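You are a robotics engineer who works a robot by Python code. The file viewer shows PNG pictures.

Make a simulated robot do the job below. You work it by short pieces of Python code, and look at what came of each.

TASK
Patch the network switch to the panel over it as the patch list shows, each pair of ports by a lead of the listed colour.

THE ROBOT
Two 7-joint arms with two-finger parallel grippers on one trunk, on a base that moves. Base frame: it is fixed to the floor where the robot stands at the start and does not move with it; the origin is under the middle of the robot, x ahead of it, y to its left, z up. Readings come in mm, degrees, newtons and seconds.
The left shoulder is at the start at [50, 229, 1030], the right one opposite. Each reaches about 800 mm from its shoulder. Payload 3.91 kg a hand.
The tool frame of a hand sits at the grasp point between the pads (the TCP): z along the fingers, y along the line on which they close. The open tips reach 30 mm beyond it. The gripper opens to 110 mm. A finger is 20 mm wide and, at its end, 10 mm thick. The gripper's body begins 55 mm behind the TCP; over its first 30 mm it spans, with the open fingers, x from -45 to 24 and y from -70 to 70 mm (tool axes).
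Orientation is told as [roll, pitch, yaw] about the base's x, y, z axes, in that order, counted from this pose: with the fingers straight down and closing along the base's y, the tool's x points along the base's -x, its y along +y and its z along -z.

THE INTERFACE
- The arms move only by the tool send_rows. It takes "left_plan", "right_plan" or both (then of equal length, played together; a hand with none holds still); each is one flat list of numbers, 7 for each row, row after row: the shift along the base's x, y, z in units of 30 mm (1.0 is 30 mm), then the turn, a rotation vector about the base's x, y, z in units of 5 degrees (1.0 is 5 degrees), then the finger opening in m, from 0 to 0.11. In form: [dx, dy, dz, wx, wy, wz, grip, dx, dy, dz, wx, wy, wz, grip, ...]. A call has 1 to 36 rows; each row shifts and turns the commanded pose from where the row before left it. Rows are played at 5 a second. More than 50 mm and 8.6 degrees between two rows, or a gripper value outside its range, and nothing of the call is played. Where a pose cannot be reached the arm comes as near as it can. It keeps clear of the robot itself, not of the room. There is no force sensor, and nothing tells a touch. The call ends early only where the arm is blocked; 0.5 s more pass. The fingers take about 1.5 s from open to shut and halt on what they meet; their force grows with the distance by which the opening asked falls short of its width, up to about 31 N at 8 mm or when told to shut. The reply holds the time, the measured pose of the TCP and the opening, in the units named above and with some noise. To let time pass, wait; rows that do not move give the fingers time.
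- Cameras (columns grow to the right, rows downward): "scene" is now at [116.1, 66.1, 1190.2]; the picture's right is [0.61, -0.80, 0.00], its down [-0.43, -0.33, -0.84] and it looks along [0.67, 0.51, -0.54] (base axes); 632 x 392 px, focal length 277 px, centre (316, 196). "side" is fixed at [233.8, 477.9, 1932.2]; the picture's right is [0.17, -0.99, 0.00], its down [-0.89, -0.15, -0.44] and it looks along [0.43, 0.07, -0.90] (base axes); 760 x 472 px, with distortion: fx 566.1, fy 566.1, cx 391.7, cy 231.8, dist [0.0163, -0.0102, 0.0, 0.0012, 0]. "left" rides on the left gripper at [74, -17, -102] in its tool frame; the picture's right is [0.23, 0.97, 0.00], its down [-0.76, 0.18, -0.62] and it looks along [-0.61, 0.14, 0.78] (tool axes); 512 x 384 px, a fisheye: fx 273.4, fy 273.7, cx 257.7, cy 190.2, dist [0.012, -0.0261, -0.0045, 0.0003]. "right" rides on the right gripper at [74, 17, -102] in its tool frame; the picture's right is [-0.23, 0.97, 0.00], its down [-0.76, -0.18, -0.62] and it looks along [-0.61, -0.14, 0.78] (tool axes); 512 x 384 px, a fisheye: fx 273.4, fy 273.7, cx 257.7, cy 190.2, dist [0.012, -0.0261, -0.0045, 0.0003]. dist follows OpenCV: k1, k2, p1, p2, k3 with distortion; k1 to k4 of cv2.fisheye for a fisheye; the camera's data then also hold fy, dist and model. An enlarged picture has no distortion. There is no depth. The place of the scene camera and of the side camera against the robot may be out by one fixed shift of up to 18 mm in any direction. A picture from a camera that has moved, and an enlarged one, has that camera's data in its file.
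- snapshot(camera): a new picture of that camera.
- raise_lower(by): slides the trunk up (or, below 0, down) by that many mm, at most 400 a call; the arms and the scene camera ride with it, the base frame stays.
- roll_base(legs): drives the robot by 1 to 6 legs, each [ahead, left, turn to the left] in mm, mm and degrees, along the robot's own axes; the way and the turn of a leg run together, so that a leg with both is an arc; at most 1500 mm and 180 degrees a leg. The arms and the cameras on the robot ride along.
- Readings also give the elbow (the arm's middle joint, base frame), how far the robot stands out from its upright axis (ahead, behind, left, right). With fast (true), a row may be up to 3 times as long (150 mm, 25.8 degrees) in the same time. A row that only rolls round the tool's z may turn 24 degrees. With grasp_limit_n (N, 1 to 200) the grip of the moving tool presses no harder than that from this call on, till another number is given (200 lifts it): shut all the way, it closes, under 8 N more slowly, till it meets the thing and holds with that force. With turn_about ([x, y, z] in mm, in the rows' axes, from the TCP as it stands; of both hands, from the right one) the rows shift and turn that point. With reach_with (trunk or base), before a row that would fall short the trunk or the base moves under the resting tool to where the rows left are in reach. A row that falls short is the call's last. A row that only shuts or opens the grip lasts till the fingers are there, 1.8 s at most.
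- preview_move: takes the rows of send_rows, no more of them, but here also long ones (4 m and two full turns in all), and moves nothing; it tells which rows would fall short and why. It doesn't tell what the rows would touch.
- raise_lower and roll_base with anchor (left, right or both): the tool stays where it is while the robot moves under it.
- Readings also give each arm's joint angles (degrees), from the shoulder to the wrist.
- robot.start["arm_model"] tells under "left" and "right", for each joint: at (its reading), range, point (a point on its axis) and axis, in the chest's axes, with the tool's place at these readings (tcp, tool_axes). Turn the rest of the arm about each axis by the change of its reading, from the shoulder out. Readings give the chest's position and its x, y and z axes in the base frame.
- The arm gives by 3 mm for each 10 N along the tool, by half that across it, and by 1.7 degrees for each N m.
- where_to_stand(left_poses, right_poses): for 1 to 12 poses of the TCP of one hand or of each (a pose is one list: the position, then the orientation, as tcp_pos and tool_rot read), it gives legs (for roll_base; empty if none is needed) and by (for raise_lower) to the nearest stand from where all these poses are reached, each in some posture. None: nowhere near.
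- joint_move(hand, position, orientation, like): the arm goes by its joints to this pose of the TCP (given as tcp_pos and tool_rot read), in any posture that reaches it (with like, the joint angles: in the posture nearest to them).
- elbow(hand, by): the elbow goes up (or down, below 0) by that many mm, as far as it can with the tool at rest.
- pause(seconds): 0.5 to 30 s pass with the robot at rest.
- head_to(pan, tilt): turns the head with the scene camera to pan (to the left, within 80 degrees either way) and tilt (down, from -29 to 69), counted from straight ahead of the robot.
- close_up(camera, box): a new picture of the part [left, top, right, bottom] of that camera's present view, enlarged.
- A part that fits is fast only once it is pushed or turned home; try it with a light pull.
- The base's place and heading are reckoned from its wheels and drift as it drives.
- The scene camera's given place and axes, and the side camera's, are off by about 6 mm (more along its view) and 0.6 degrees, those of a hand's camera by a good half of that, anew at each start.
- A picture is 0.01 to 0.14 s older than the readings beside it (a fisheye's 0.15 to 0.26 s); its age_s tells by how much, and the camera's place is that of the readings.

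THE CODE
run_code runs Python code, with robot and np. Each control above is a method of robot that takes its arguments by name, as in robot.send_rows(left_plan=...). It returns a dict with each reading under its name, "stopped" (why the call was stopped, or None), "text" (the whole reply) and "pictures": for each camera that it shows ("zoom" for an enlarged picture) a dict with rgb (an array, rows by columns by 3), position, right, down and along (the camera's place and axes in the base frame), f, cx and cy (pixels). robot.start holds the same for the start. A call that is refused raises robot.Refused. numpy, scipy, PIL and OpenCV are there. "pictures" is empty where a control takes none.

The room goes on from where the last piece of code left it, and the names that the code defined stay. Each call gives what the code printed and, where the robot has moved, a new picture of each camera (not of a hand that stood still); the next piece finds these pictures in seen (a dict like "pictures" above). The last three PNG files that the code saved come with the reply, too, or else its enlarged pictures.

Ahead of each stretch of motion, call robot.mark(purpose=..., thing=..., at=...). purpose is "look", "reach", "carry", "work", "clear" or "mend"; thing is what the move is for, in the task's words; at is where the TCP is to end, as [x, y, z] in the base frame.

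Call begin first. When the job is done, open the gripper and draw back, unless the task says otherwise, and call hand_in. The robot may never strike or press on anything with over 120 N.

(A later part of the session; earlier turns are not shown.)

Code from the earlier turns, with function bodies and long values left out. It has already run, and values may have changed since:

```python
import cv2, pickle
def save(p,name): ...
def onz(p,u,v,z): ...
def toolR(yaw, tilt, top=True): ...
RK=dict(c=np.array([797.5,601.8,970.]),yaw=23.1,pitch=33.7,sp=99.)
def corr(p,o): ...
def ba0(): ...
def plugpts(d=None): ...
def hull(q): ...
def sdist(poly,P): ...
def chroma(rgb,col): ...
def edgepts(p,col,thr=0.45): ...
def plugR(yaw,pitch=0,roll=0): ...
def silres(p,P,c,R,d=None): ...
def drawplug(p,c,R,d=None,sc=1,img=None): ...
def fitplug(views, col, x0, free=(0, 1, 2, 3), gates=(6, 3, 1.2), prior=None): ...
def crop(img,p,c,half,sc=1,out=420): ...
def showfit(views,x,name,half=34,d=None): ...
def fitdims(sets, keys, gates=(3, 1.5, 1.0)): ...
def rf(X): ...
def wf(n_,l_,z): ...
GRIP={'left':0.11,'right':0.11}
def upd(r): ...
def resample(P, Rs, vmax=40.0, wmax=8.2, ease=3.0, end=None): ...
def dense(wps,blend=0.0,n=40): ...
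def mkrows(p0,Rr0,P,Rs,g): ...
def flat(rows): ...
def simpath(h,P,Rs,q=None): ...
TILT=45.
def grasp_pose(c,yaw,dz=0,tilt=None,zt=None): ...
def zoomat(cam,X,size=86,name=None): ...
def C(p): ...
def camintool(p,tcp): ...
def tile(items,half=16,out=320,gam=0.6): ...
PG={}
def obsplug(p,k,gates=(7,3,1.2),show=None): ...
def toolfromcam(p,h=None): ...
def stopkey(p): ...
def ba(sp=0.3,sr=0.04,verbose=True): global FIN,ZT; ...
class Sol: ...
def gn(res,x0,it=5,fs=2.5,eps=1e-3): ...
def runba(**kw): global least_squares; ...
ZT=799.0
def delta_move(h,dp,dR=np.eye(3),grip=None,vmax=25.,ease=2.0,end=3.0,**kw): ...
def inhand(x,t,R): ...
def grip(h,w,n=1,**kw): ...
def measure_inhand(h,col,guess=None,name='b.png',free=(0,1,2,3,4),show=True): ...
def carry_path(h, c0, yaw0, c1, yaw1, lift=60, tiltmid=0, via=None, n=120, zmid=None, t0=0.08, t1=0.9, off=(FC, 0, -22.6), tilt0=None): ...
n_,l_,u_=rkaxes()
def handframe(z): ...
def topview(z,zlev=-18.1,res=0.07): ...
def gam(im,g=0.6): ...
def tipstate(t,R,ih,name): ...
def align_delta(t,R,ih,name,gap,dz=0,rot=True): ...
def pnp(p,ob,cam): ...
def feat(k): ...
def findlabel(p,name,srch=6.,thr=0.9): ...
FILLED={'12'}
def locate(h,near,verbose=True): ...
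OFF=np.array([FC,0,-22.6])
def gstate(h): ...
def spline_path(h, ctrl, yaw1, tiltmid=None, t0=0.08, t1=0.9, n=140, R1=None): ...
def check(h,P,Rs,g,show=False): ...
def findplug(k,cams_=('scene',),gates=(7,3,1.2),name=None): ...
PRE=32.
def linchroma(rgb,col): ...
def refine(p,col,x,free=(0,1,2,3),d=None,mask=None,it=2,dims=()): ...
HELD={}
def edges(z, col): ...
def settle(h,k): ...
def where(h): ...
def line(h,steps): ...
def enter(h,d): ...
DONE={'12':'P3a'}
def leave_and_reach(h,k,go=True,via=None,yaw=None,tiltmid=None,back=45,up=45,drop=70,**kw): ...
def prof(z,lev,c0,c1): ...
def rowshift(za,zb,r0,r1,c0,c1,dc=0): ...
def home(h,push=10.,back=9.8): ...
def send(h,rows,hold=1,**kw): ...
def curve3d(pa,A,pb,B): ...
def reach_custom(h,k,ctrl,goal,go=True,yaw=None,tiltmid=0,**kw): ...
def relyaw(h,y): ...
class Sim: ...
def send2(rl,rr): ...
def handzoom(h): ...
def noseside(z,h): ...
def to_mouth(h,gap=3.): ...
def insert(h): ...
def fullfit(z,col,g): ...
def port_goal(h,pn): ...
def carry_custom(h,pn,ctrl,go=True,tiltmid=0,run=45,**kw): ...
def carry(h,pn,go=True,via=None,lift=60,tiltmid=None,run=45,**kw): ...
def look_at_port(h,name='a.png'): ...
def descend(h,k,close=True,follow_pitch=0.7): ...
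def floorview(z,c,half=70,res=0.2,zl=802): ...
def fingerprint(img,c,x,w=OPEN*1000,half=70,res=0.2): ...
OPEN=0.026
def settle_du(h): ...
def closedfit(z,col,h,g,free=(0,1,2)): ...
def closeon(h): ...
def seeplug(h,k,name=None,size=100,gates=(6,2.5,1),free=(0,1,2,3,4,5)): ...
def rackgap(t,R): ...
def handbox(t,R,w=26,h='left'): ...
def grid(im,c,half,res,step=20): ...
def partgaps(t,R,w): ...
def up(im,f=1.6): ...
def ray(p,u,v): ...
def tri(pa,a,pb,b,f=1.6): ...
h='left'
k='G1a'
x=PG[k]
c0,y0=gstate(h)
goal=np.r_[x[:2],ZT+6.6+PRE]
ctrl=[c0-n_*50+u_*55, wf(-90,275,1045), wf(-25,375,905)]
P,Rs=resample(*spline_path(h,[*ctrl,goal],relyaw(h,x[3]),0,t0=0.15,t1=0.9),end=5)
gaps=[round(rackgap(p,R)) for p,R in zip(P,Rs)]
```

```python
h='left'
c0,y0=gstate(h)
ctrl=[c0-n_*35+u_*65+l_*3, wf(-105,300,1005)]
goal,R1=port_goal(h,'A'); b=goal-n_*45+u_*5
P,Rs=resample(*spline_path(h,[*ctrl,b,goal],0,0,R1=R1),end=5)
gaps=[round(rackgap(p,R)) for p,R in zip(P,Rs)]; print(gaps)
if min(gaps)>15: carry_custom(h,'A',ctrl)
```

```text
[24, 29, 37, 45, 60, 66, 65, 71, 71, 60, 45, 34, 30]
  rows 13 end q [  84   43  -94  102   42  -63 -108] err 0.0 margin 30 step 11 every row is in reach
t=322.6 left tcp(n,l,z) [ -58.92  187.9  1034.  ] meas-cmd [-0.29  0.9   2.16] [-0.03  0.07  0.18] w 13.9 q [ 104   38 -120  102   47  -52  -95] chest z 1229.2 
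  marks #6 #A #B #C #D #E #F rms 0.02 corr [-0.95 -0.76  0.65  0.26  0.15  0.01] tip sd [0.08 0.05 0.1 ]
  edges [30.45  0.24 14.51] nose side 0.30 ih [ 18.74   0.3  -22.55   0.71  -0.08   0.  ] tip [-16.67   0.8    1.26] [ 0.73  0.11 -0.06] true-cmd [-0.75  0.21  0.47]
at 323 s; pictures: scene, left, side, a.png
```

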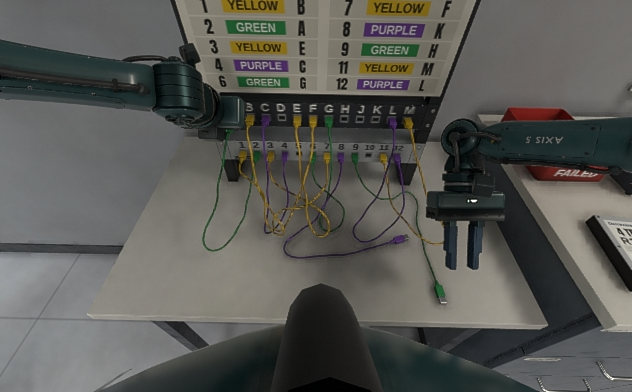

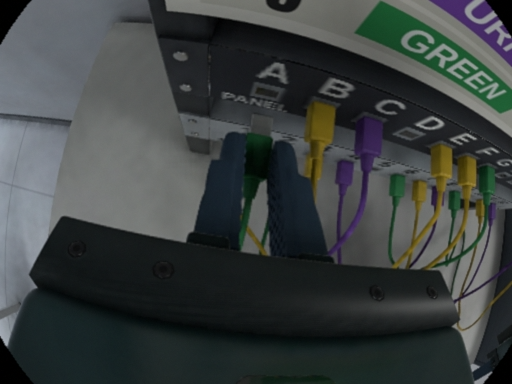

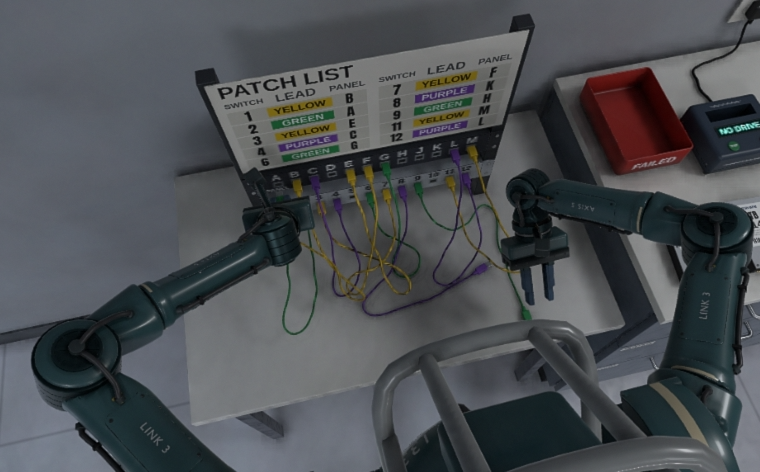

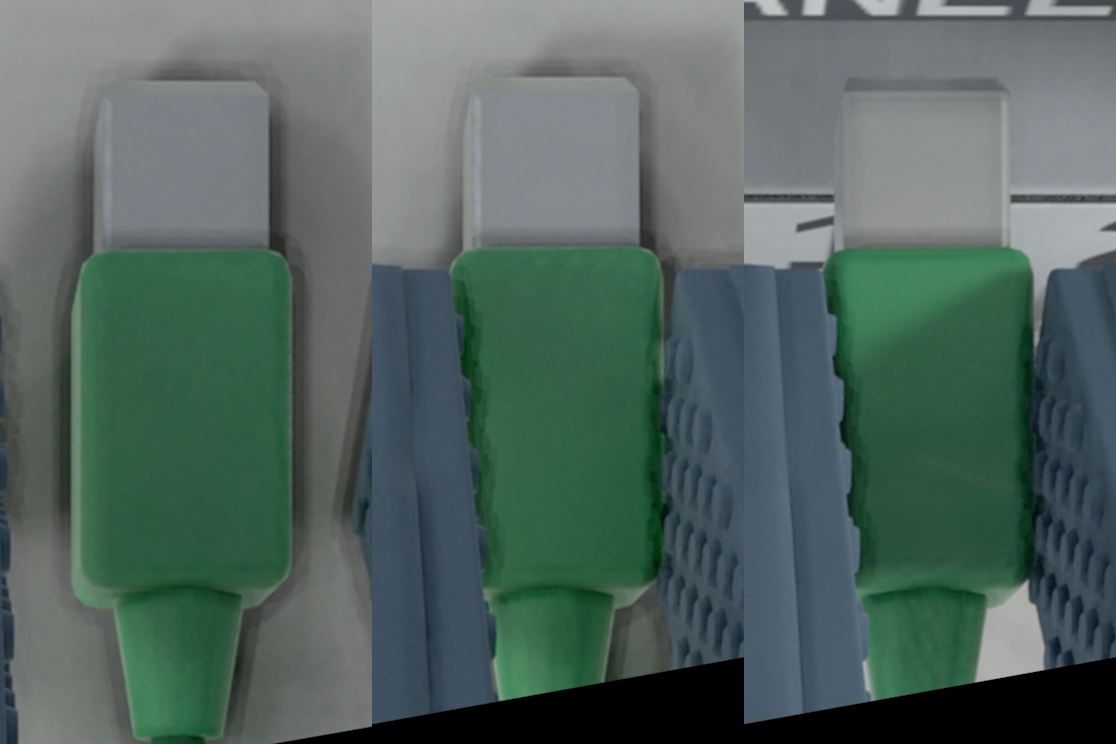

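```python
print(insert('left'), FILLED)
```

```text
t=323.9 left tcp(n,l,z) [ -46.68  187.11 1033.5 ] meas-cmd [-1.7  0.3  2.3] [ 0.07 -0.12  0.48] w 13.9 q [ 104   37 -120   98   49  -50  -97] chest z 1229.2 
   tip [-3.67 -0.38  1.2 ] ang [ 0.29 -0.1   0.  ] slip -0.01 marks 5
t=325.2 left tcp(n,l,z) [ -36.2   188.57 1033.4 ] meas-cmd [-3.89  1.38  3.25] [-0.15  0.22  0.41] w 13.9 q [ 103   35 -120   95   50  -49  -99] chest z 1230.4 
   tip [ 6.32  0.23 -0.19] ang [ 0.36 -0.36  0.03] slip -0.02 marks 5
t=327.5 left tcp(n,l,z) [ -31.31  187.83 1031.3 ] meas-cmd [0.8  0.63 1.15] [-0.   -0.15  0.01] w 13.9 q [ 103   35 -120   95   50  -48  -99] chest z 1229.3 
Traceback (most recent call last):
  File "code45", line 2, in where
    H_=HELD[h]; t,R,vw,obs,o=locate(h,H_['port'],verbose=False); H_['t']=t;H_['R']=R; H_['zl']=handzoom(h)
                             ~~~~~~^^^^^^^^^^^^^^^^^^^^^^^^^^^^
  File "code39", line 33, in locate
    s=gn(res,o,it=4,fs=1.5); o=s.x
  File "code25", line 5, in gn
    r=res(x); J=np.array([(res(x+eps*e)-r)/eps for e in np.eye(len(x))]).T
  File "code39", line 32, in res
    return np.r_[np.concatenate(r),y[:3]/2.5,y[3:]/0.15]
                 ~~~~~~~~~~~~~~^^^
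ValueError: need at least one array to concatenate
at 328 s; pictures: scene, left, side, 1431_zoom.png, 1433_zoom.png, 1435_zoom.png
```

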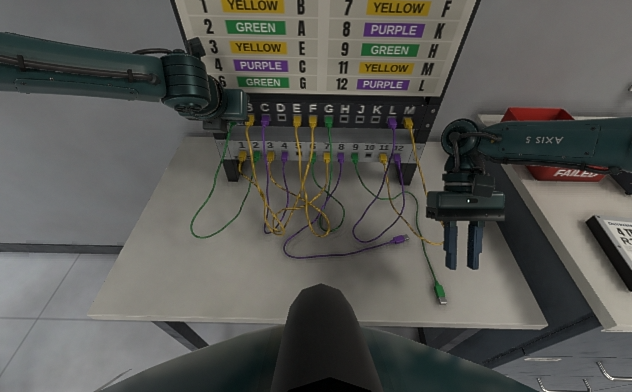

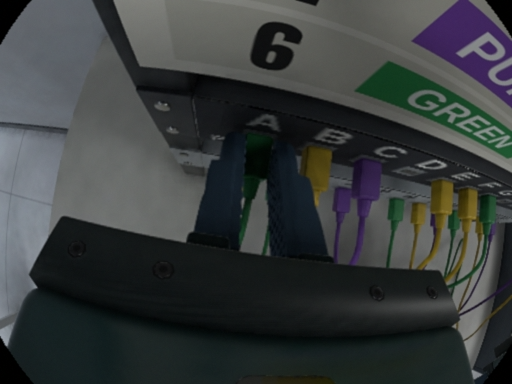

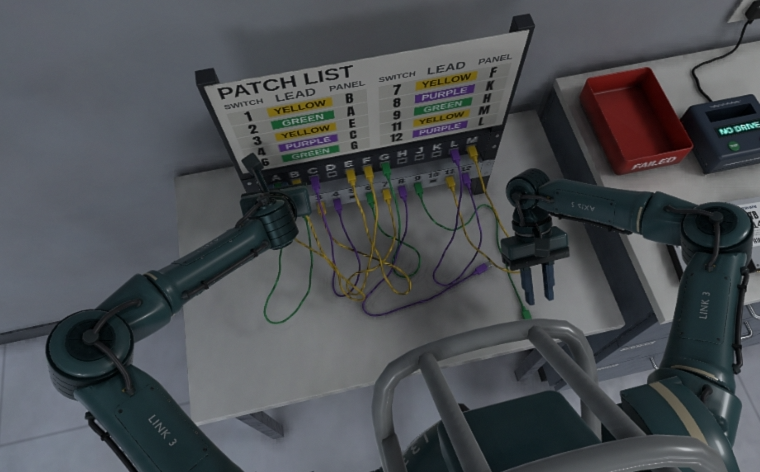

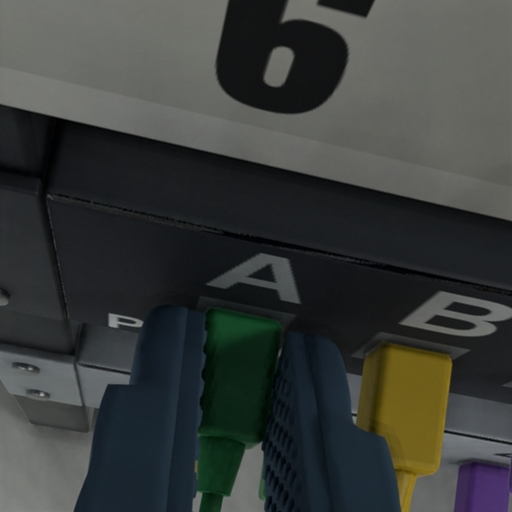

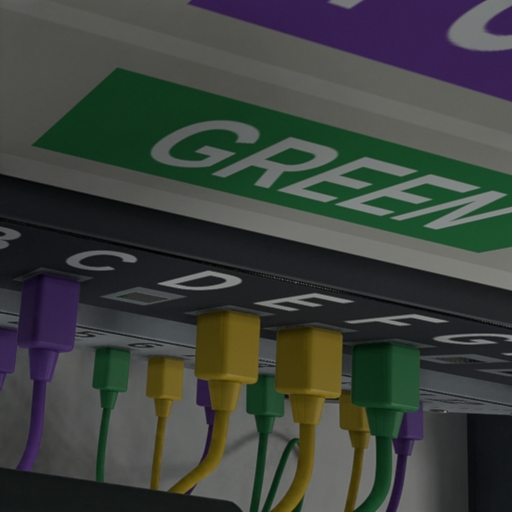

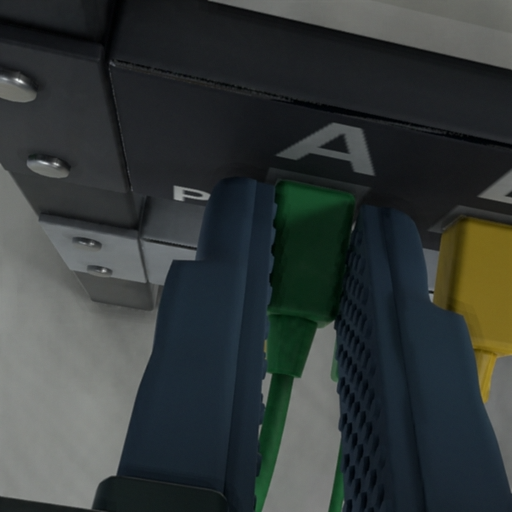

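```python
zl=handzoom('left'); print(edges(zl,'G'),HELD['left']['e1'])
save(np.hstack([gam(topview(HELD['left']['z1'])),gam(topview(zl))]),'a.png')
try:
    print(where('left'))
except Exception as e: print('err',e)
```

```text
[30.4   0.19 14.56] [30.5   0.16 14.71]
err need at least one array to concatenate
at 328 s; pictures: a.png
```

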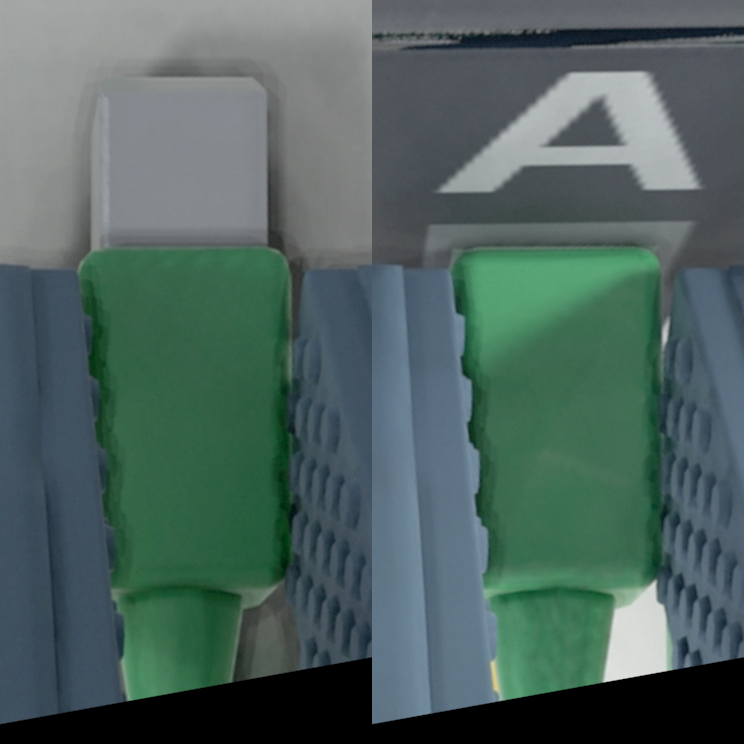

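```python
FILLED.add('A'); DONE['A']='G1a'
PG['G3b']=findplug('G3b',cams_=('scene',),gates=(12,5,1.2),name='a.png')
s=robot.snapshot(camera='scene')['pictures']['scene']; s['cam']='scene'
X=onz(C(s),399,239,808); PG['P2b']=np.array([X[0],X[1],ZT+6,RK['yaw']-75,0,0])
PG['P2b']=findplug('P2b',cams_=('scene','side'),gates=(12,5,1.2),name='b.png')
print(rf(gstate('right')[0]),relyaw('right',gstate('right')[1]))
z1=zoomat('scene',wf(-140,-150,840),170); z2=zoomat('side',wf(-140,-150,850),200)
save(np.vstack([cv2.resize(up(z1['rgb']),(1000,620)),cv2.resize(up(z2['rgb']),(1000,620))]),'c.png')
```

```text
  G3b n,l [-296.08 -246.56] yaw -177.7 moved [0.14 0.01] rms 0.22 [180]
  P2b n,l [-174.66 -186.28] yaw -70.7 moved [0.21 0.07] rms 0.28 [146, 147]
[-296.21 -246.51  910.6 ] 182.19549663519015
at 328 s; pictures: a.png, b.png, c.png
```

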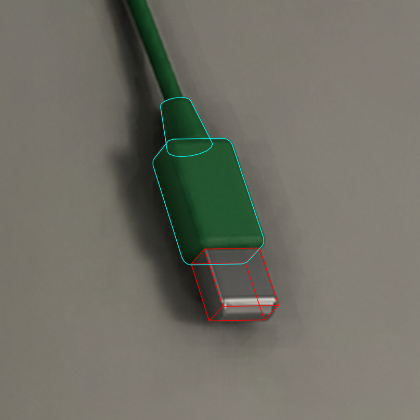

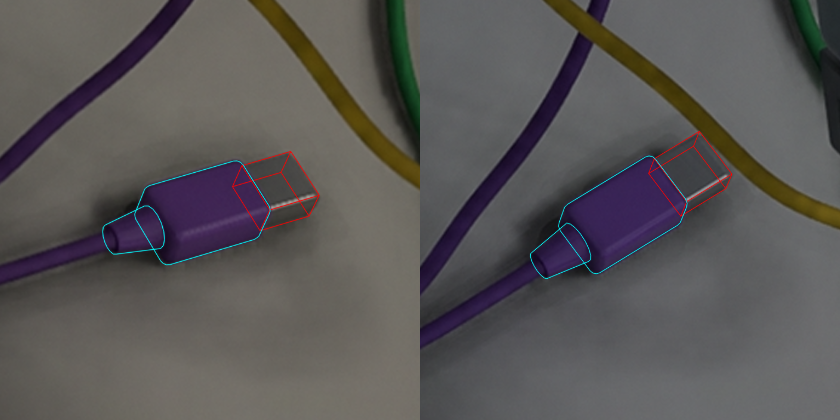

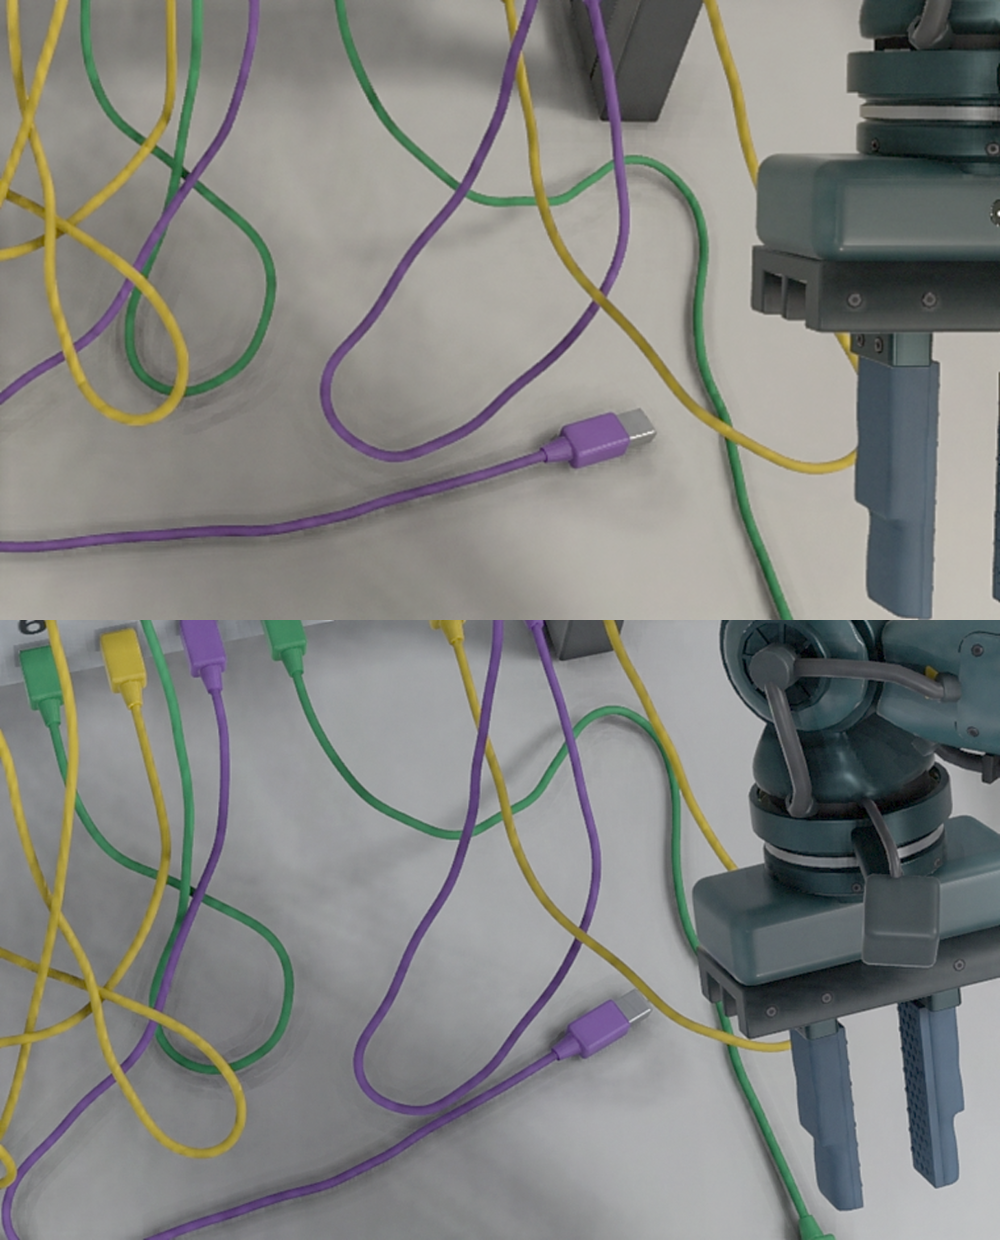

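```python
c0,y0=gstate('left')
Pl,Rl=resample(*spline_path('left',[c0-n_*50+u_*55,wf(-130,260,1075),wf(-190,350,1060)],0,0),vmax=35,end=4)
rl,okl=check('left',Pl,Rl,OPEN,show=True)
x=PG['G3b']; c0,y0=gstate('right'); goal=np.r_[x[:2],ZT+6.6+PRE]
Pr,Rr=resample(*spline_path('right',[goal],relyaw('right',x[3]),0),vmax=20,end=4)
rr,okr=check('right',Pr,Rr,GRIP['right'],show=True)
if okl and okr:
    robot.mark(purpose="clear",thing="green lead, panel port A",at=[float(v) for v in Pl[-1]])
    grip('left',OPEN)
    robot.mark(purpose="reach",thing="green lead",at=[float(v) for v in grasp_pose(x[:3],x[3])[0]])
    rr=np.r_[[[0,0,0,0,0,0,GRIP['right']]]*max(0,len(rl)-len(rr)),rr]
    send2(rl,rr)
    print(descend('right','G3b'))
```

```text
rows 11 end q [  94   88  -97  132   53  -57 -125] err 0.0 margin 12 step 8 every row is in reach
[[-18, 187, 1012], [-30, 189, 1024], [-52, 199, 1040], [-79, 217, 1054], [-104, 240, 1061], [-127, 266, 1065], [-149, 293, 1066], [-168, 318, 1064], [-180, 336, 1062], [-188, 346, 1061], [-190, 350, 1060]]
  rows 8 end q [  72   38 -106   75  -71   97 -146] err 0.0 margin 16 step 3 every row is in reach
[[-296, -247, 908], [-296, -247, 900], [-296, -247, 886], [-296, -247, 870], [-296, -247, 856], [-296, -247, 846], [-296, -247, 840], [-296, -247, 838]]
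t=328.1 left tcp(n,l,z) [ -33.31  187.69 1030.2 ] meas-cmd [-1.21  0.5   0.05] [ 0.04 -0.24  0.11] w 25.7 q [ 103   36 -120   95   50  -48  -99] chest z 1229.7 
t=330.8 left [-207.99  349.96 1085.9 ] meas-cmd [ 0.31 -0.04  3.3 ] [-0.17  0.04  0.04] q [ 122   87 -125  132   54  -57 -125] None
t=330.8 right [-278.19 -245.11  860.9 ] meas-cmd [-0.4  0.7  0.7] [ 0.09  0.15 -0.01] q [  77   37 -115   75  -65   93 -148] None
  see G3b z 805.27 tool z cam/meas/cmd 859.5 860.9 860.2 in hand [ 17.84   0.29 -54.27  -0.1   -0.42  -0.46] rms 0.04 188
  dz by sight -31.5, by command -31.4
t=332.1 right tcp(n,l,z) [-275.6  -244.35  829.7 ] meas-cmd [1.45 1.52 0.93] [-0.02 -0.24  0.08] w 26.9 q [  75   34 -117   70  -65   90 -150] chest z 1228.3 
  see G3b z 805.05 tool z cam/meas/cmd 829.5 829.7 828.8 in hand [ 19.26  -0.6  -24.29  -0.19   0.75  -1.15] rms 0.04 188
t=332.9 right tcp(n,l,z) [-277.86 -244.82  829.4 ] meas-cmd [-0.8   1.05  0.63] [ 0.09 -0.3   0.11] w 13.8 q [  75   34 -117   70  -65   90 -150] chest z 1228.3 
  edges open [30.34 -0.89 14.63] closed [30.28 -0.24 14.36] sank 0.66/-0.16 closed fit -24.32 -> u -23.86 pitch 0.4
True
at 333 s; pictures: scene, right, left, side, a.png
```

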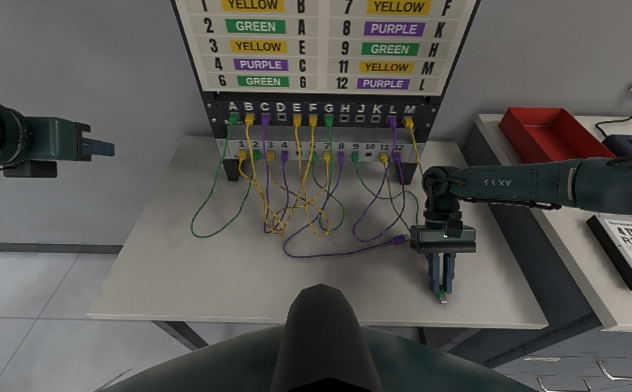

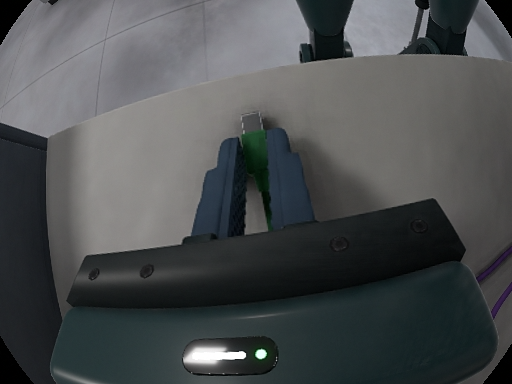

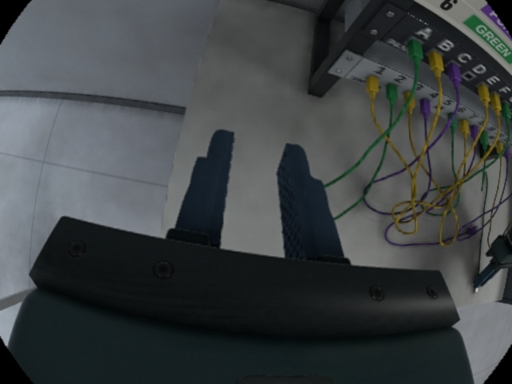

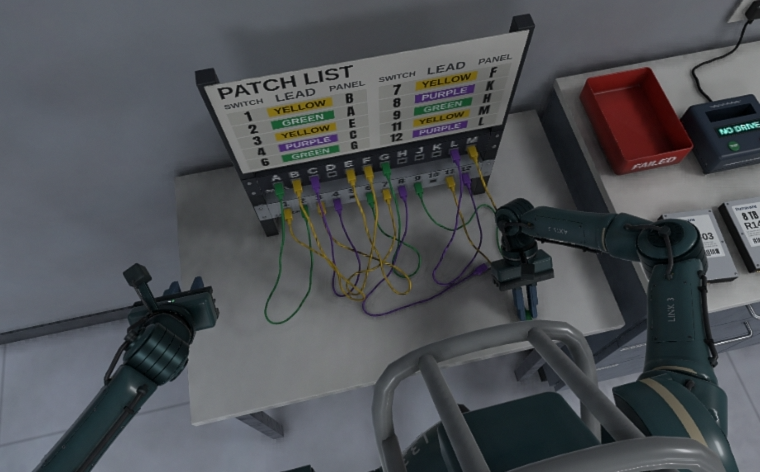

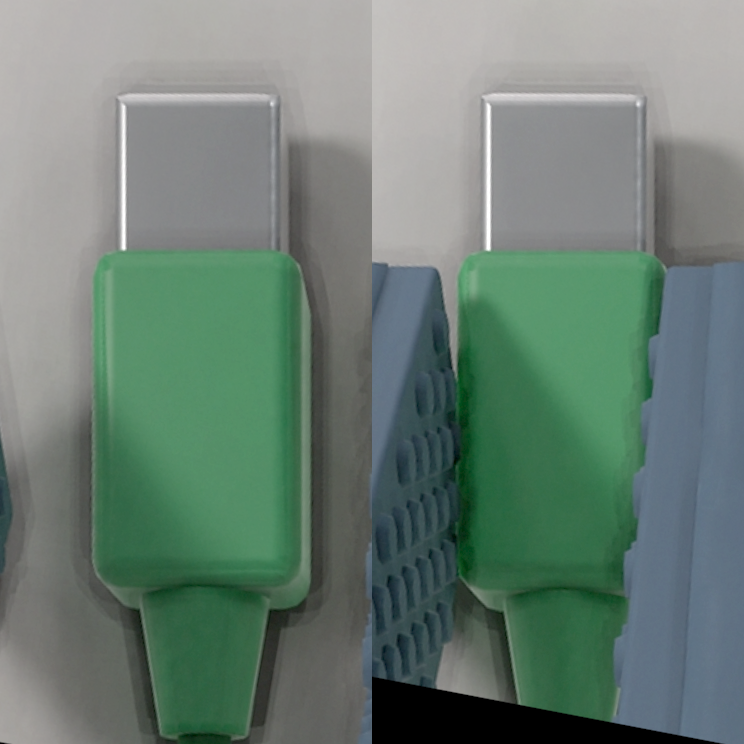

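```python
h='right'
via=wf(-235,-140,1045)
if carry(h,'H',go=False,via=via,lift=130,tiltmid=-20): carry(h,'H',via=via,lift=130,tiltmid=-20)
```

```text
rows 30 end q [  87   24  -97   95 -138   72   83] err 0.0 margin 17 step 13 every row is in reach
[[-295, -247, 813], [-295, -246, 832], [-293, -243, 863], [-290, -239, 885], [-287, -234, 905], [-283, -227, 922], [-278, -220, 938], [-273, -213, 951], [-267, -205, 964], [-260, -196, 974], [-252, -186, 984], [-244, -177, 992], [-235, -167, 999], [-225, -156, 1005], [-214, -146, 1010], [-203, -135, 1014], [-191, -125, 1017], [-179, -116, 1019], [-166, -107, 1020], [-154, -98, 1020], [-142, -90, 1020], [-129, -82, 1020], [-117, -75, 1019], [-104, -69, 1018], [-92, -63, 1017], [-81, -59, 1016], [-72, -56, 1015], [-56, -52, 1012], [-45, -51, 1011], [-41, -51, 1011]]
  rows 30 end q [  87   24  -97   95 -138   72   83] err 0.0 margin 17 step 13 every row is in reach
t=339.5 right tcp(n,l,z) [ -60.82  -50.15 1034.4 ] meas-cmd [-1.82  0.86  1.1 ] [0.22 0.01 0.09] w 13.8 q [  99   21 -112   95 -131   64   92] chest z 1229.8 
  marks #4 #9 #C #D #E #F #G #H #J #K #L #M 10 rms 0.06 corr [ 0.48 -1.4   0.86  0.01 -0.1  -0.05] tip sd [0.02 0.02 0.03]
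  edges [29.93 -0.15 14.47] nose side 0.03 ih [ 18.68  -0.1  -23.86   0.07   0.37   0.  ] tip [-18.03   1.17   1.05] [0.08 0.07 0.15] true-cmd [-1.48  1.17  0.29]
at 340 s; pictures: scene, right, side, a.png
```

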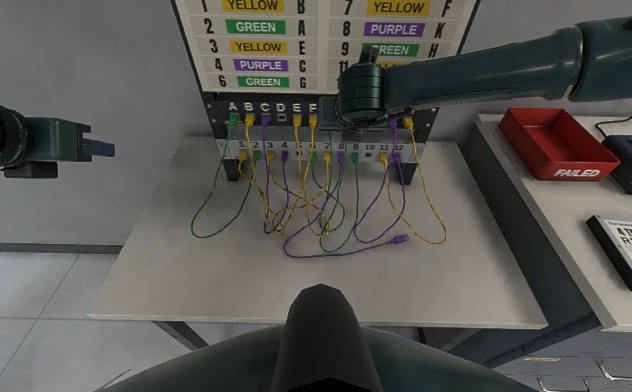

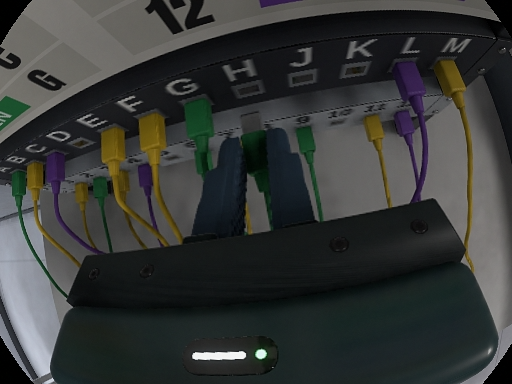

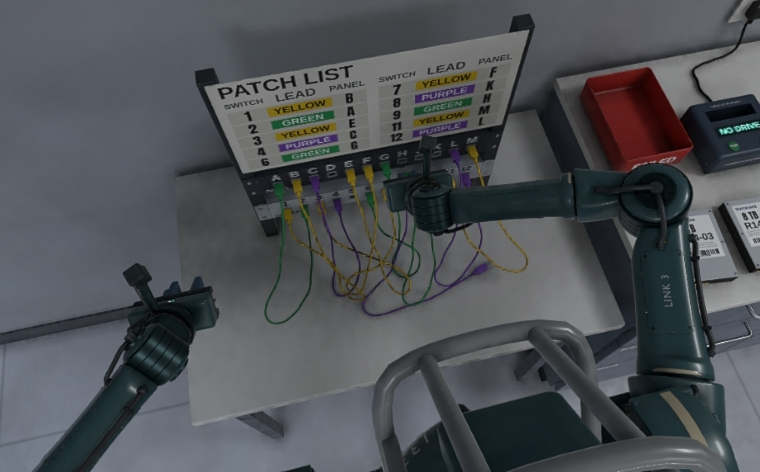

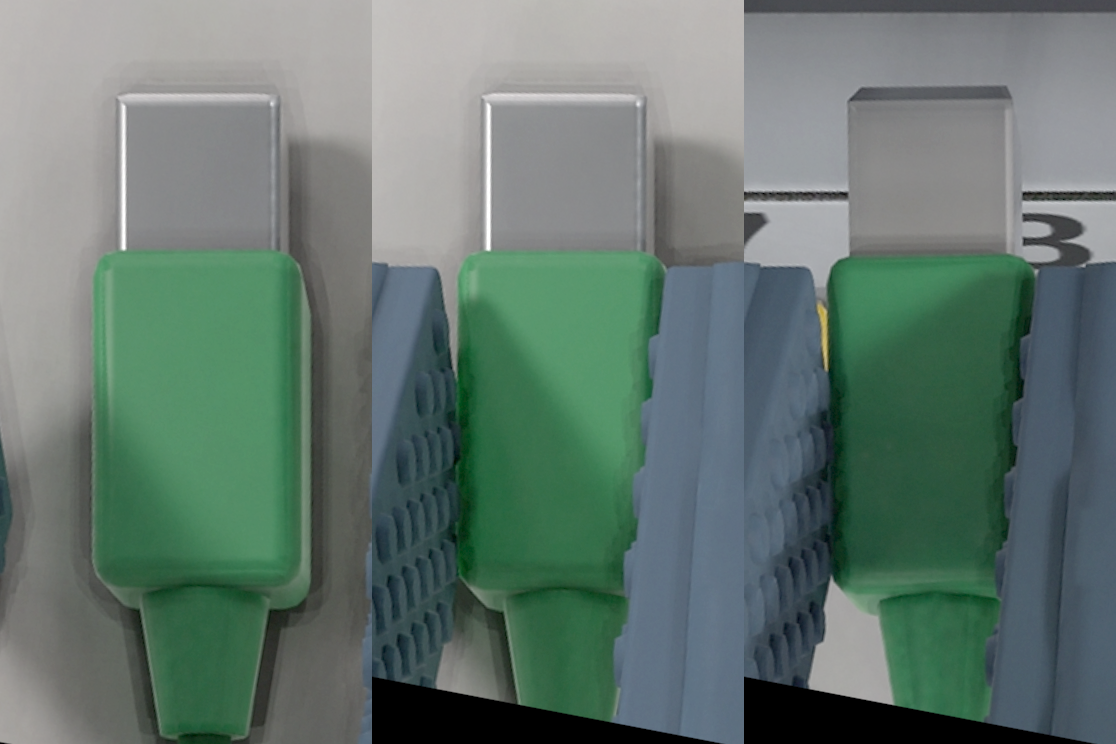

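```python
H_=HELD['right']
for zz in ('z1','z2'):
    print(zz,closedfit(H_[zz],'G','right',H_['ih'].copy()),closedfit(H_[zz],'G','right',H_['ih'].copy(),free=(0,1,2,4)))
```

```text
z1 (array([ 19.21,   0.04, -24.38,   0.  ,   0.37,   0.  ]), 0.13463096122957552, 120) (array([ 19.21,   0.03, -24.34,   0.  ,   0.62,   0.  ]), 0.13448779460348992, 120)
z2 (array([ 18.72,  -0.2 , -24.01,   0.  ,   0.37,   0.  ]), 0.1978013558201867, 104) (array([ 18.95,  -0.42, -23.45,   0.  ,  13.14,   0.  ]), 0.21857361453607635, 113)
at 340 s; pictures: none, as the robot has not moved
```

```python
print(insert('right'), FILLED)
```

```text
t=340.6 right tcp(n,l,z) [ -45.03  -51.55 1033.7 ] meas-cmd [-0.31  0.03  0.93] [0.35 0.1  0.17] w 13.8 q [  98   20 -112   91 -130   62   90] chest z 1229.8 
   tip [-3.95 -0.63  0.19] ang [0.07 0.04 0.14] slip -0.01 marks 11
t=342.0 right tcp(n,l,z) [ -35.15  -50.48 1033.2 ] meas-cmd [-3.39  0.47  0.47] [0.17 0.35 0.  ] w 13.8 q [  98   19 -113   88 -129   60   88] chest z 1229.7 
   tip [ 6.35 -0.04 -0.04] ang [-0.06 -0.21  0.05] slip -0.03 marks 10
t=344.4 right tcp(n,l,z) [ -29.75  -49.49 1032.8 ] meas-cmd [1.82 1.46 0.07] [ 0.23 -0.16 -0.04] w 13.8 q [  98   19 -112   88 -129   60   88] chest z 1229.8 
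   tip [12.11  0.03  0.04] ang [-0.07  0.29 -0.05] slip -0.07 marks 9
  SEATED H depth 12.04
True {'L', 'G', 'M', '4', 'B', '1', 'C', '3', '9', 'H', '11', 'F', '2', '8', '12', 'A', 'E', '6', '7'}
at 344 s; pictures: scene, right, side, a.png
```

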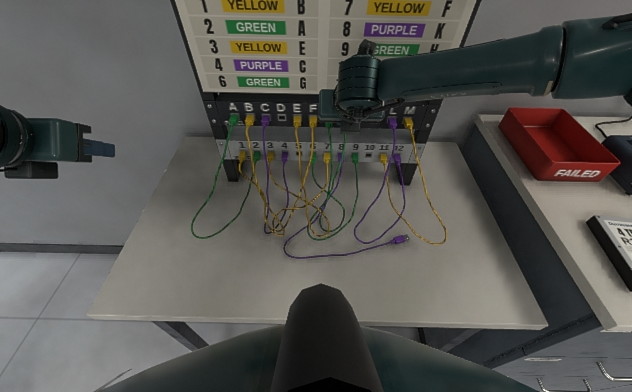

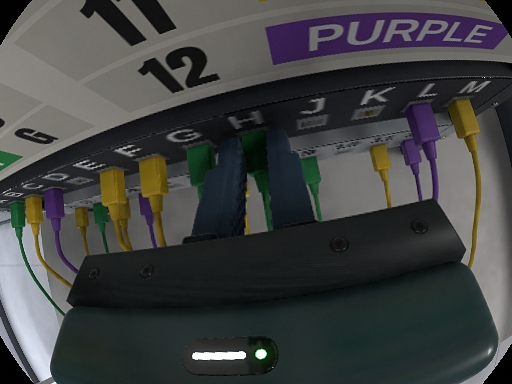

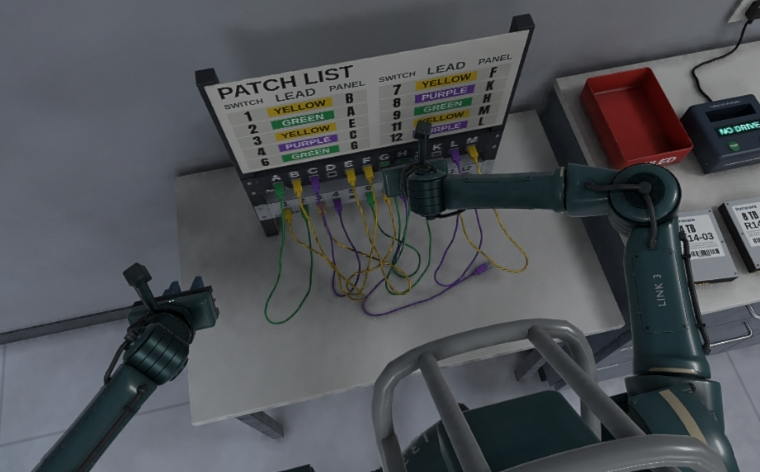

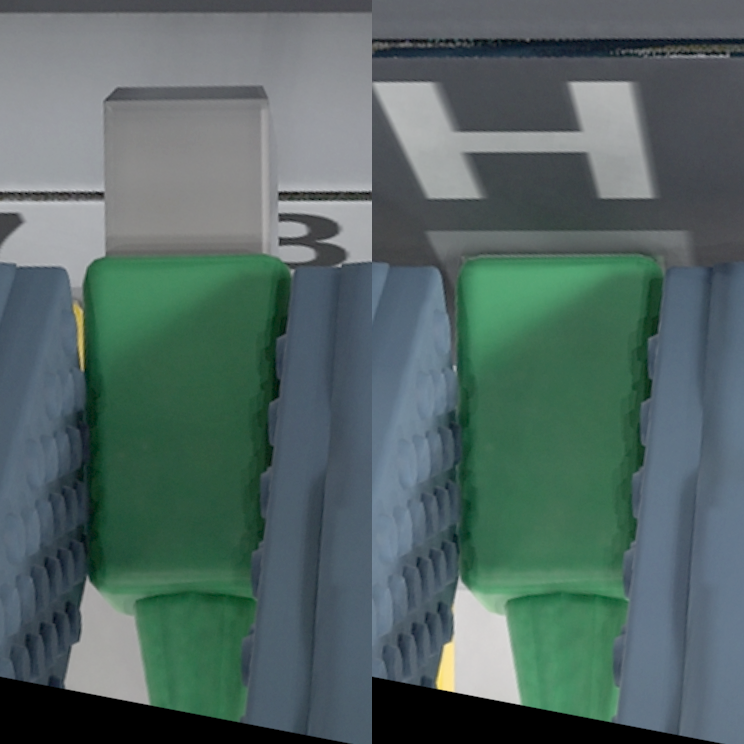

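```python
PG['P2b']=findplug('P2b',cams_=('scene','side'),gates=(12,5,1.2))
z1=zoomat('scene',wf(-140,-150,840),170); z2=zoomat('side',wf(-140,-150,850),200)
save(up(z1['rgb']),'a.png'); save(up(z2['rgb']),'b.png')
```

```text
P2b n,l [-174.65 -186.29] yaw -70.6 moved [ 0.01 -0.01] rms 0.30 [146, 147]
at 344 s; pictures: a.png, b.png
```

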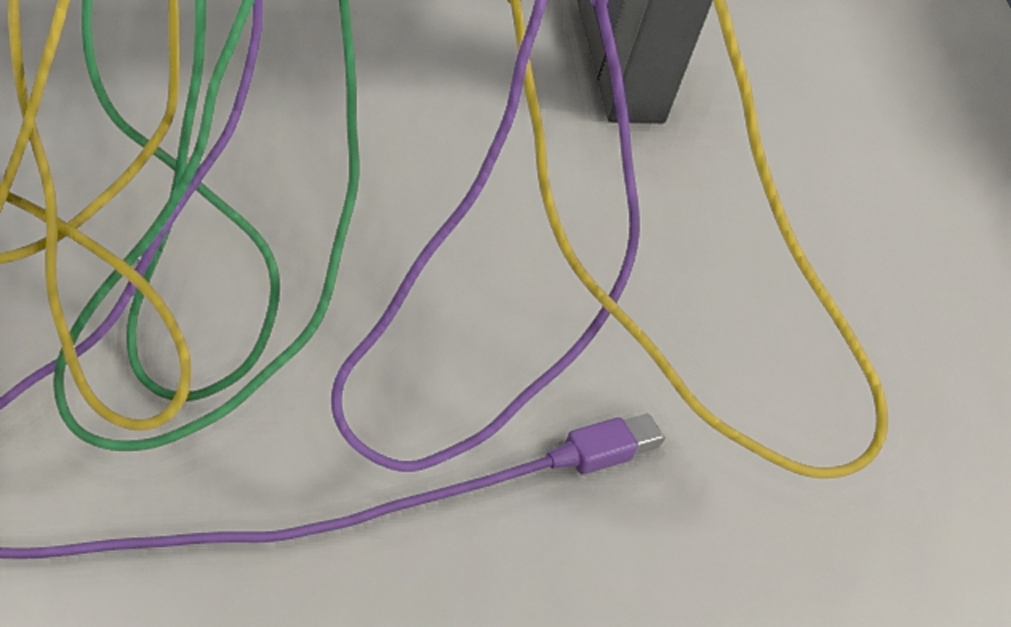

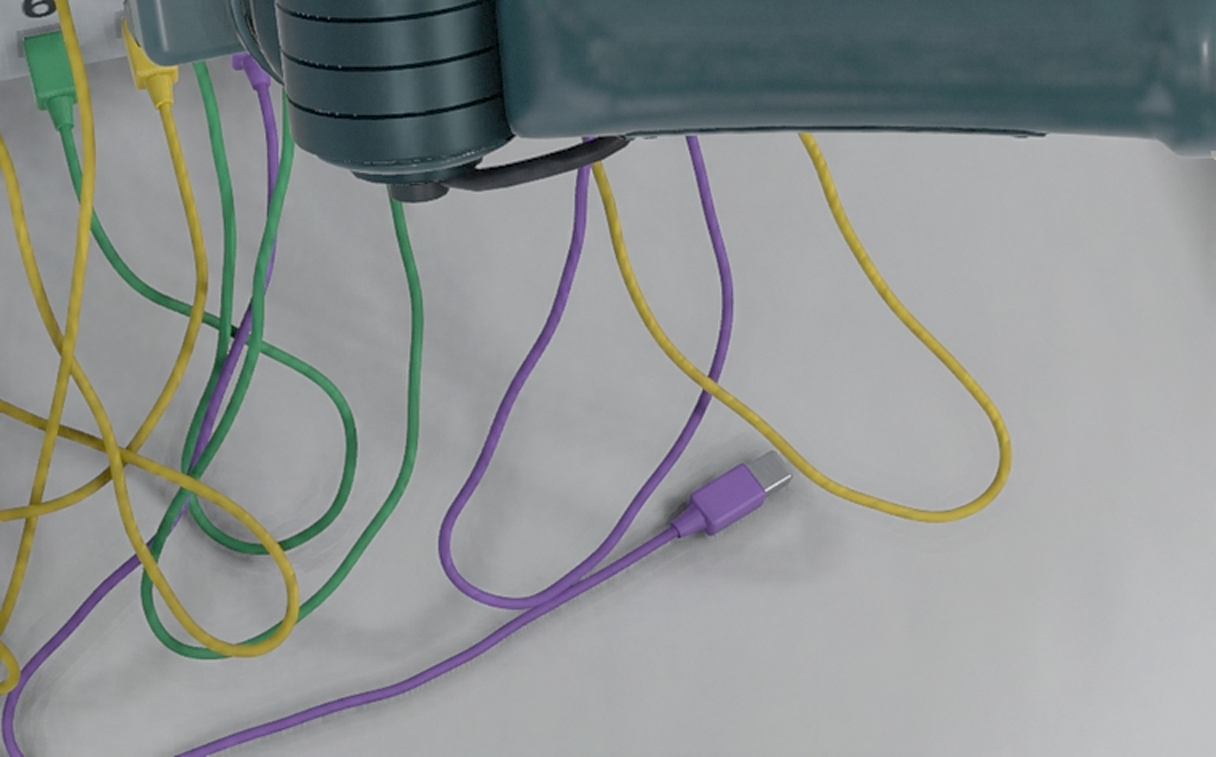

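```python
def densify(pl,n=12):
    pl=np.array(pl,float); return np.concatenate([np.linspace(a,b,n,endpoint=False) for a,b in zip(pl[:-1],pl[1:])]+[pl[-1:]])
def curve3d(pa,pb):
    A=densify(pa,4); B=densify(pb,12); ca,cb=C(z1),C(z2)
    RA=[ray(ca,*(a/1.6)) for a in A]; RB=[ray(cb,*(b/1.6)) for b in B]
    Dm=np.zeros((len(A),len(B))); Xs=np.zeros((len(A),len(B),3))
    for i,(o1,d1) in enumerate(RA):
        for j,(o2,d2) in enumerate(RB):
            w=o1-o2; b=d1@d2; s=(b*(d2@w)-d1@w)/(1-b*b); t=(d2@w-b*(d1@w))/(1-b*b); p,q=o1+s*d1,o2+t*d2; Dm[i,j]=np.linalg.norm(p-q); Xs[i,j]=(p+q)/2
    # monotone matching with a weak pull to equal shares of the length
    Cst=Dm+6*np.abs(np.linspace(0,1,len(A))[:,None]-np.linspace(0,1,len(B))[None]); acc=Cst.copy(); bk=np.zeros_like(acc,int)
    for i in range(1,len(A)):
        for j in range(len(B)):
            lo=max(0,j-8); k=lo+np.argmin(acc[i-1,lo:j+1]); acc[i,j]+=acc[i-1,k]; bk[i,j]=k
    j=np.argmin(acc[-1]); out=[]
    for i in range(len(A)-1,-1,-1): out.append(Xs[i,j]); j=bk[i,j]
    return np.array(out[::-1])
pur=curve3d([(515,90),(480,185),(425,255),(385,320),(345,372),(338,410),(360,450),(410,466),(470,442),(530,390),(590,335),(625,275),(633,220),(622,110)],
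            [(583,170),(555,310),(515,390),(485,465),(452,515),(444,550),(470,592),(520,603),(575,575),(630,515),(685,440),(718,365),(727,290),(697,150)])
yel=curve3d([(530,85),(543,180),(570,255),(610,302),(660,360),(700,410),(760,450),(825,472),(870,453),(880,395),(850,335),(795,250),(760,160)],
            [(598,170),(620,255),(660,335),(712,388),(770,432),(820,480),(880,505),(940,516),(990,495),(1003,430),(965,375),(890,295),(835,200)])
print(rf(pur[::3]).round().astype(int).tolist()); print(rf(yel[::3]).round().astype(int).tolist())
def boxdist(t,R,X,w=26,h='right'):
    y0,y1=(-42,8) if h=='left' else (-8,42); Y=(X-t)@R; out=[]
    for lo,hi in(([-45,-58,-120],[24,58,-55]),([-10,-w/2-15,-55],[10,w/2+15,5]),([-10,-w/2-10,5],[10,w/2+10,30]),([60,y0,-140],[108,y1,-92]),([-45,-45,-240],[45,45,-120])):
        q=np.maximum(np.array(lo)-Y,Y-np.array(hi)); out.append((np.linalg.norm(np.maximum(q,0),axis=1)+np.minimum(q.max(1),0)).min())
    return np.array(out).round().astype(int)
x=PG['P2b']
for dz in (0,15,32,60):
    t,R=grasp_pose(x[:3],x[3],dz); print(dz,'purple',boxdist(t,R,pur),'yellow',boxdist(t,R,yel))
```

```text
[[-107, -138, 931], [-127, -129, 915], [-147, -115, 905], [-163, -102, 896], [-175, -92, 883], [-179, -84, 865], [-185, -80, 853], [-193, -80, 847], [-202, -87, 841], [-210, -98, 846], [-205, -114, 845], [-197, -130, 849], [-187, -146, 860], [-173, -163, 866], [-158, -176, 873], [-132, -190, 866], [-126, -189, 883], [-89, -192, 888]]
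[[-96, -148, 923], [-109, -154, 898], [-131, -158, 889], [-149, -166, 883], [-163, -174, 881], [-176, -188, 872], [-186, -199, 863], [-198, -209, 860], [-207, -225, 854], [-214, -240, 856], [-213, -253, 857], [-221, -250, 885], [-193, -266, 869], [-179, -259, 878], [-164, -246, 891], [-148, -232, 907], [-130, -223, 922]]
0 purple [-27  -9  30  53  30] yellow [28 33 35 65 77]
15 purple [-24  -9  15  61  41] yellow [30 22 23 78 83]
32 purple [-12  -8   1  74  53] yellow [37 10 11 93 92]
60 purple [ 8 12 -4 95 73] yellow [ 47   5  -8 112 110]
at 344 s; pictures: none, as the robot has not moved
```

```python
h='right'; k='P2b'; x=PG[k]; c0,y0=gstate(h)
goal=np.r_[x[:2],ZT+6.6+19]
ctrl=[c0-n_*50+u_*55, wf(-220,-90,1050), wf(-295,-175,915), wf(-275,-192,826), wf(-225,-192,824)]
P,Rs=resample(*spline_path(h,[*ctrl,goal],relyaw(h,x[3]),0,t0=0.12,t1=0.6),vmax=36,end=6)
rows,ok=check(h,P,Rs,OPEN,show=True)
for p,R in zip(P,Rs): print(rf(p+R@toolR(0,TILT).T@OFF).round(),boxdist(p,R,pur),boxdist(p,R,yel))
```

```text
rows 21 end q [  74   16 -115   84 -127   99  152] err 0.2 margin 0 step 11 every row is in reach
[[-17, -51, 1014], [-30, -52, 1025], [-55, -54, 1040], [-87, -60, 1049], [-121, -69, 1051], [-154, -79, 1046], [-186, -91, 1035], [-214, -105, 1019], [-239, -121, 997], [-258, -137, 973], [-271, -151, 948], [-279, -163, 923], [-283, -173, 900], [-283, -180, 878], [-271, -188, 847], [-246, -191, 829], [-220, -190, 825], [-200, -189, 825], [-186, -188, 824], [-178, -187, 825], [-175, -186, 825]]
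[ -17.  -51. 1014.] [118 131 132 224 172] [128 137 136 232 185]
[ -30.  -52. 1025.] [129 134 131 232 186] [141 141 136 241 199]
[ -55.  -54. 1040.] [147 137 129 244 207] [159 146 137 253 221]
[ -87.  -60. 1049.] [166 140 127 253 228] [179 152 137 263 243]
[-121.  -69. 1051.] [184 144 126 259 247] [200 158 139 271 265]
[-154.  -79. 1046.] [197 150 128 264 260] [221 166 143 277 286]
[-186.  -91. 1035.] [203 154 131 267 267] [230 176 151 281 295]
[-214. -105. 1019.] [202 149 125 263 266] [231 179 155 280 297]
[-239. -121.  997.] [191 139 116 253 256] [227 172 147 273 293]
[-258. -137.  973.] [173 128 110 238 240] [217 158 133 262 281]
[-271. -151.  948.] [153 119 105 222 218] [195 140 117 243 260]
[-279. -163.  923.] [131 107  91 206 194] [169 123 102 222 236]
[-283. -173.  900.] [105  91  82 189 167] [145 105  85 201 211]
[-283. -180.  878.] [ 79  78  77 172 138] [120  86  70 179 185]
[-271. -188.  847.] [ 49  61  66 145 107] [ 91  63  51 148 154]
[-246. -191.  829.] [ 19  38  48 117  78] [ 64  41  36 121 127]
[-220. -190.  825.] [ 8 15 32 98 59] [ 49  30  28 101 113]
[-200. -189.  825.] [-3 -1 20 83 49] [ 39  25  24  90 103]
[-186. -188.  824.] [-16 -10  12  72  45] [34 22 22 84 93]
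[-178. -187.  825.] [-21  -9  11  66  44] [31 20 20 82 87]
[-175. -186.  825.] [-22  -8  11  64  43] [31 20 20 81 85]
at 344 s; pictures: scene, side
```

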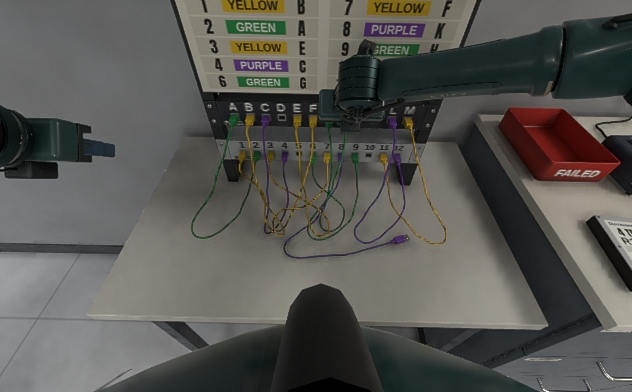

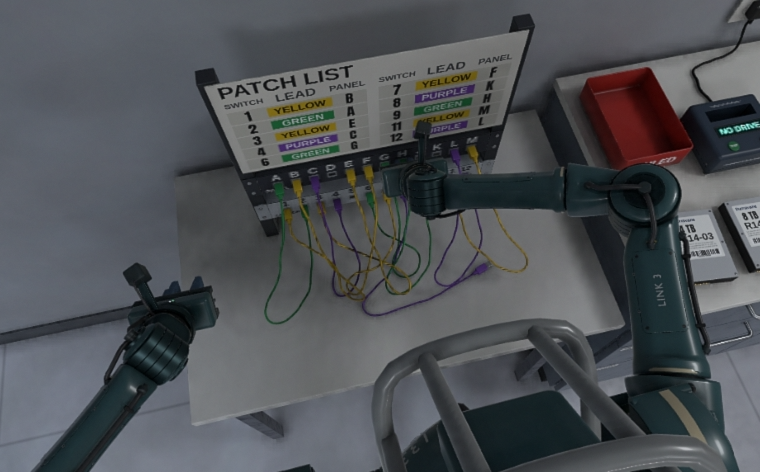

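```python
print([j['range'] for j in robot.start['arm_model']['right']['joints']] if 'joints' in robot.start['arm_model']['right'] else robot.start['arm_model']['right'].keys())
for ctrl_,t1_,tm in (([c0-n_*50+u_*55, wf(-205,-100,1040), wf(-265,-185,915), wf(-255,-195,826), wf(-215,-192,824)],0.7,0),
                  ([c0-n_*50+u_*55, wf(-205,-100,1040), wf(-265,-185,915), wf(-255,-195,826), wf(-215,-192,824)],0.8,-10)):
    P,Rs=resample(*spline_path(h,[*ctrl_,goal],relyaw(h,x[3]),tm,t0=0.12,t1=t1_),vmax=36,end=6)
    rows,ok=check(h,P,Rs,OPEN,show=False)
    print([int(boxdist(p,R,pur).min()) for p,R in zip(P,Rs)],[int(boxdist(p,R,yel).min()) for p,R in zip(P,Rs)])
    for i in range(4,len(P)+1,3): print(i,simpath(h,P[:i],Rs[:i])[0].round(),round(simpath(h,P[:i],Rs[:i])[2]))
```

```text
dict_keys(['at', 'range', 'point', 'axis', 'slides', 'tcp', 'tool_axes'])
  rows 20 end q [  73   16 -114   84 -128   99  151] err 0.0 margin 7 step 9 every row is in reach
[118, 129, 129, 124, 120, 119, 118, 109, 98, 92, 79, 65, 59, 49, 22, 10, -3, -16, -21, -22] [128, 136, 136, 135, 133, 133, 137, 137, 124, 106, 87, 68, 49, 37, 29, 26, 24, 22, 20, 20]
4 [ 101.   27. -108.  108. -130.   72.   93.] 34
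7 [ 100.   27. -110.  125. -131.   93.  118.] 19
10 [  92.   24. -117.  128. -131.  105.  145.] 10
13 [  80.   22. -119.  114. -129.  108.  161.] 7
16 [  73.   19. -116.   94. -128.  103.  159.] 7
19 [  73.   16. -115.   84. -128.  100.  152.] 7
  rows 20 end q [  73   16 -114   84 -129  100  151] err 0.0 margin 8 step 8 every row is in reach
[118, 129, 129, 124, 119, 118, 118, 108, 98, 93, 77, 63, 58, 48, 22, 10, -3, -16, -21, -22] [128, 136, 136, 134, 132, 133, 137, 135, 122, 102, 78, 60, 43, 34, 29, 26, 24, 22, 20, 20]
4 [ 102.   27. -108.  108. -130.   72.   93.] 34
7 [ 100.   30. -109.  125. -129.   90.  115.] 19
10 [  92.   33. -113.  129. -129.   96.  134.] 15
13 [  77.   27. -117.  116. -134.  104.  154.] 11
16 [  71.   20. -114.   95. -130.  104.  158.] 8
19 [  73.   16. -113.   84. -129.  100.  151.] 8
at 344 s; pictures: scene, side
```

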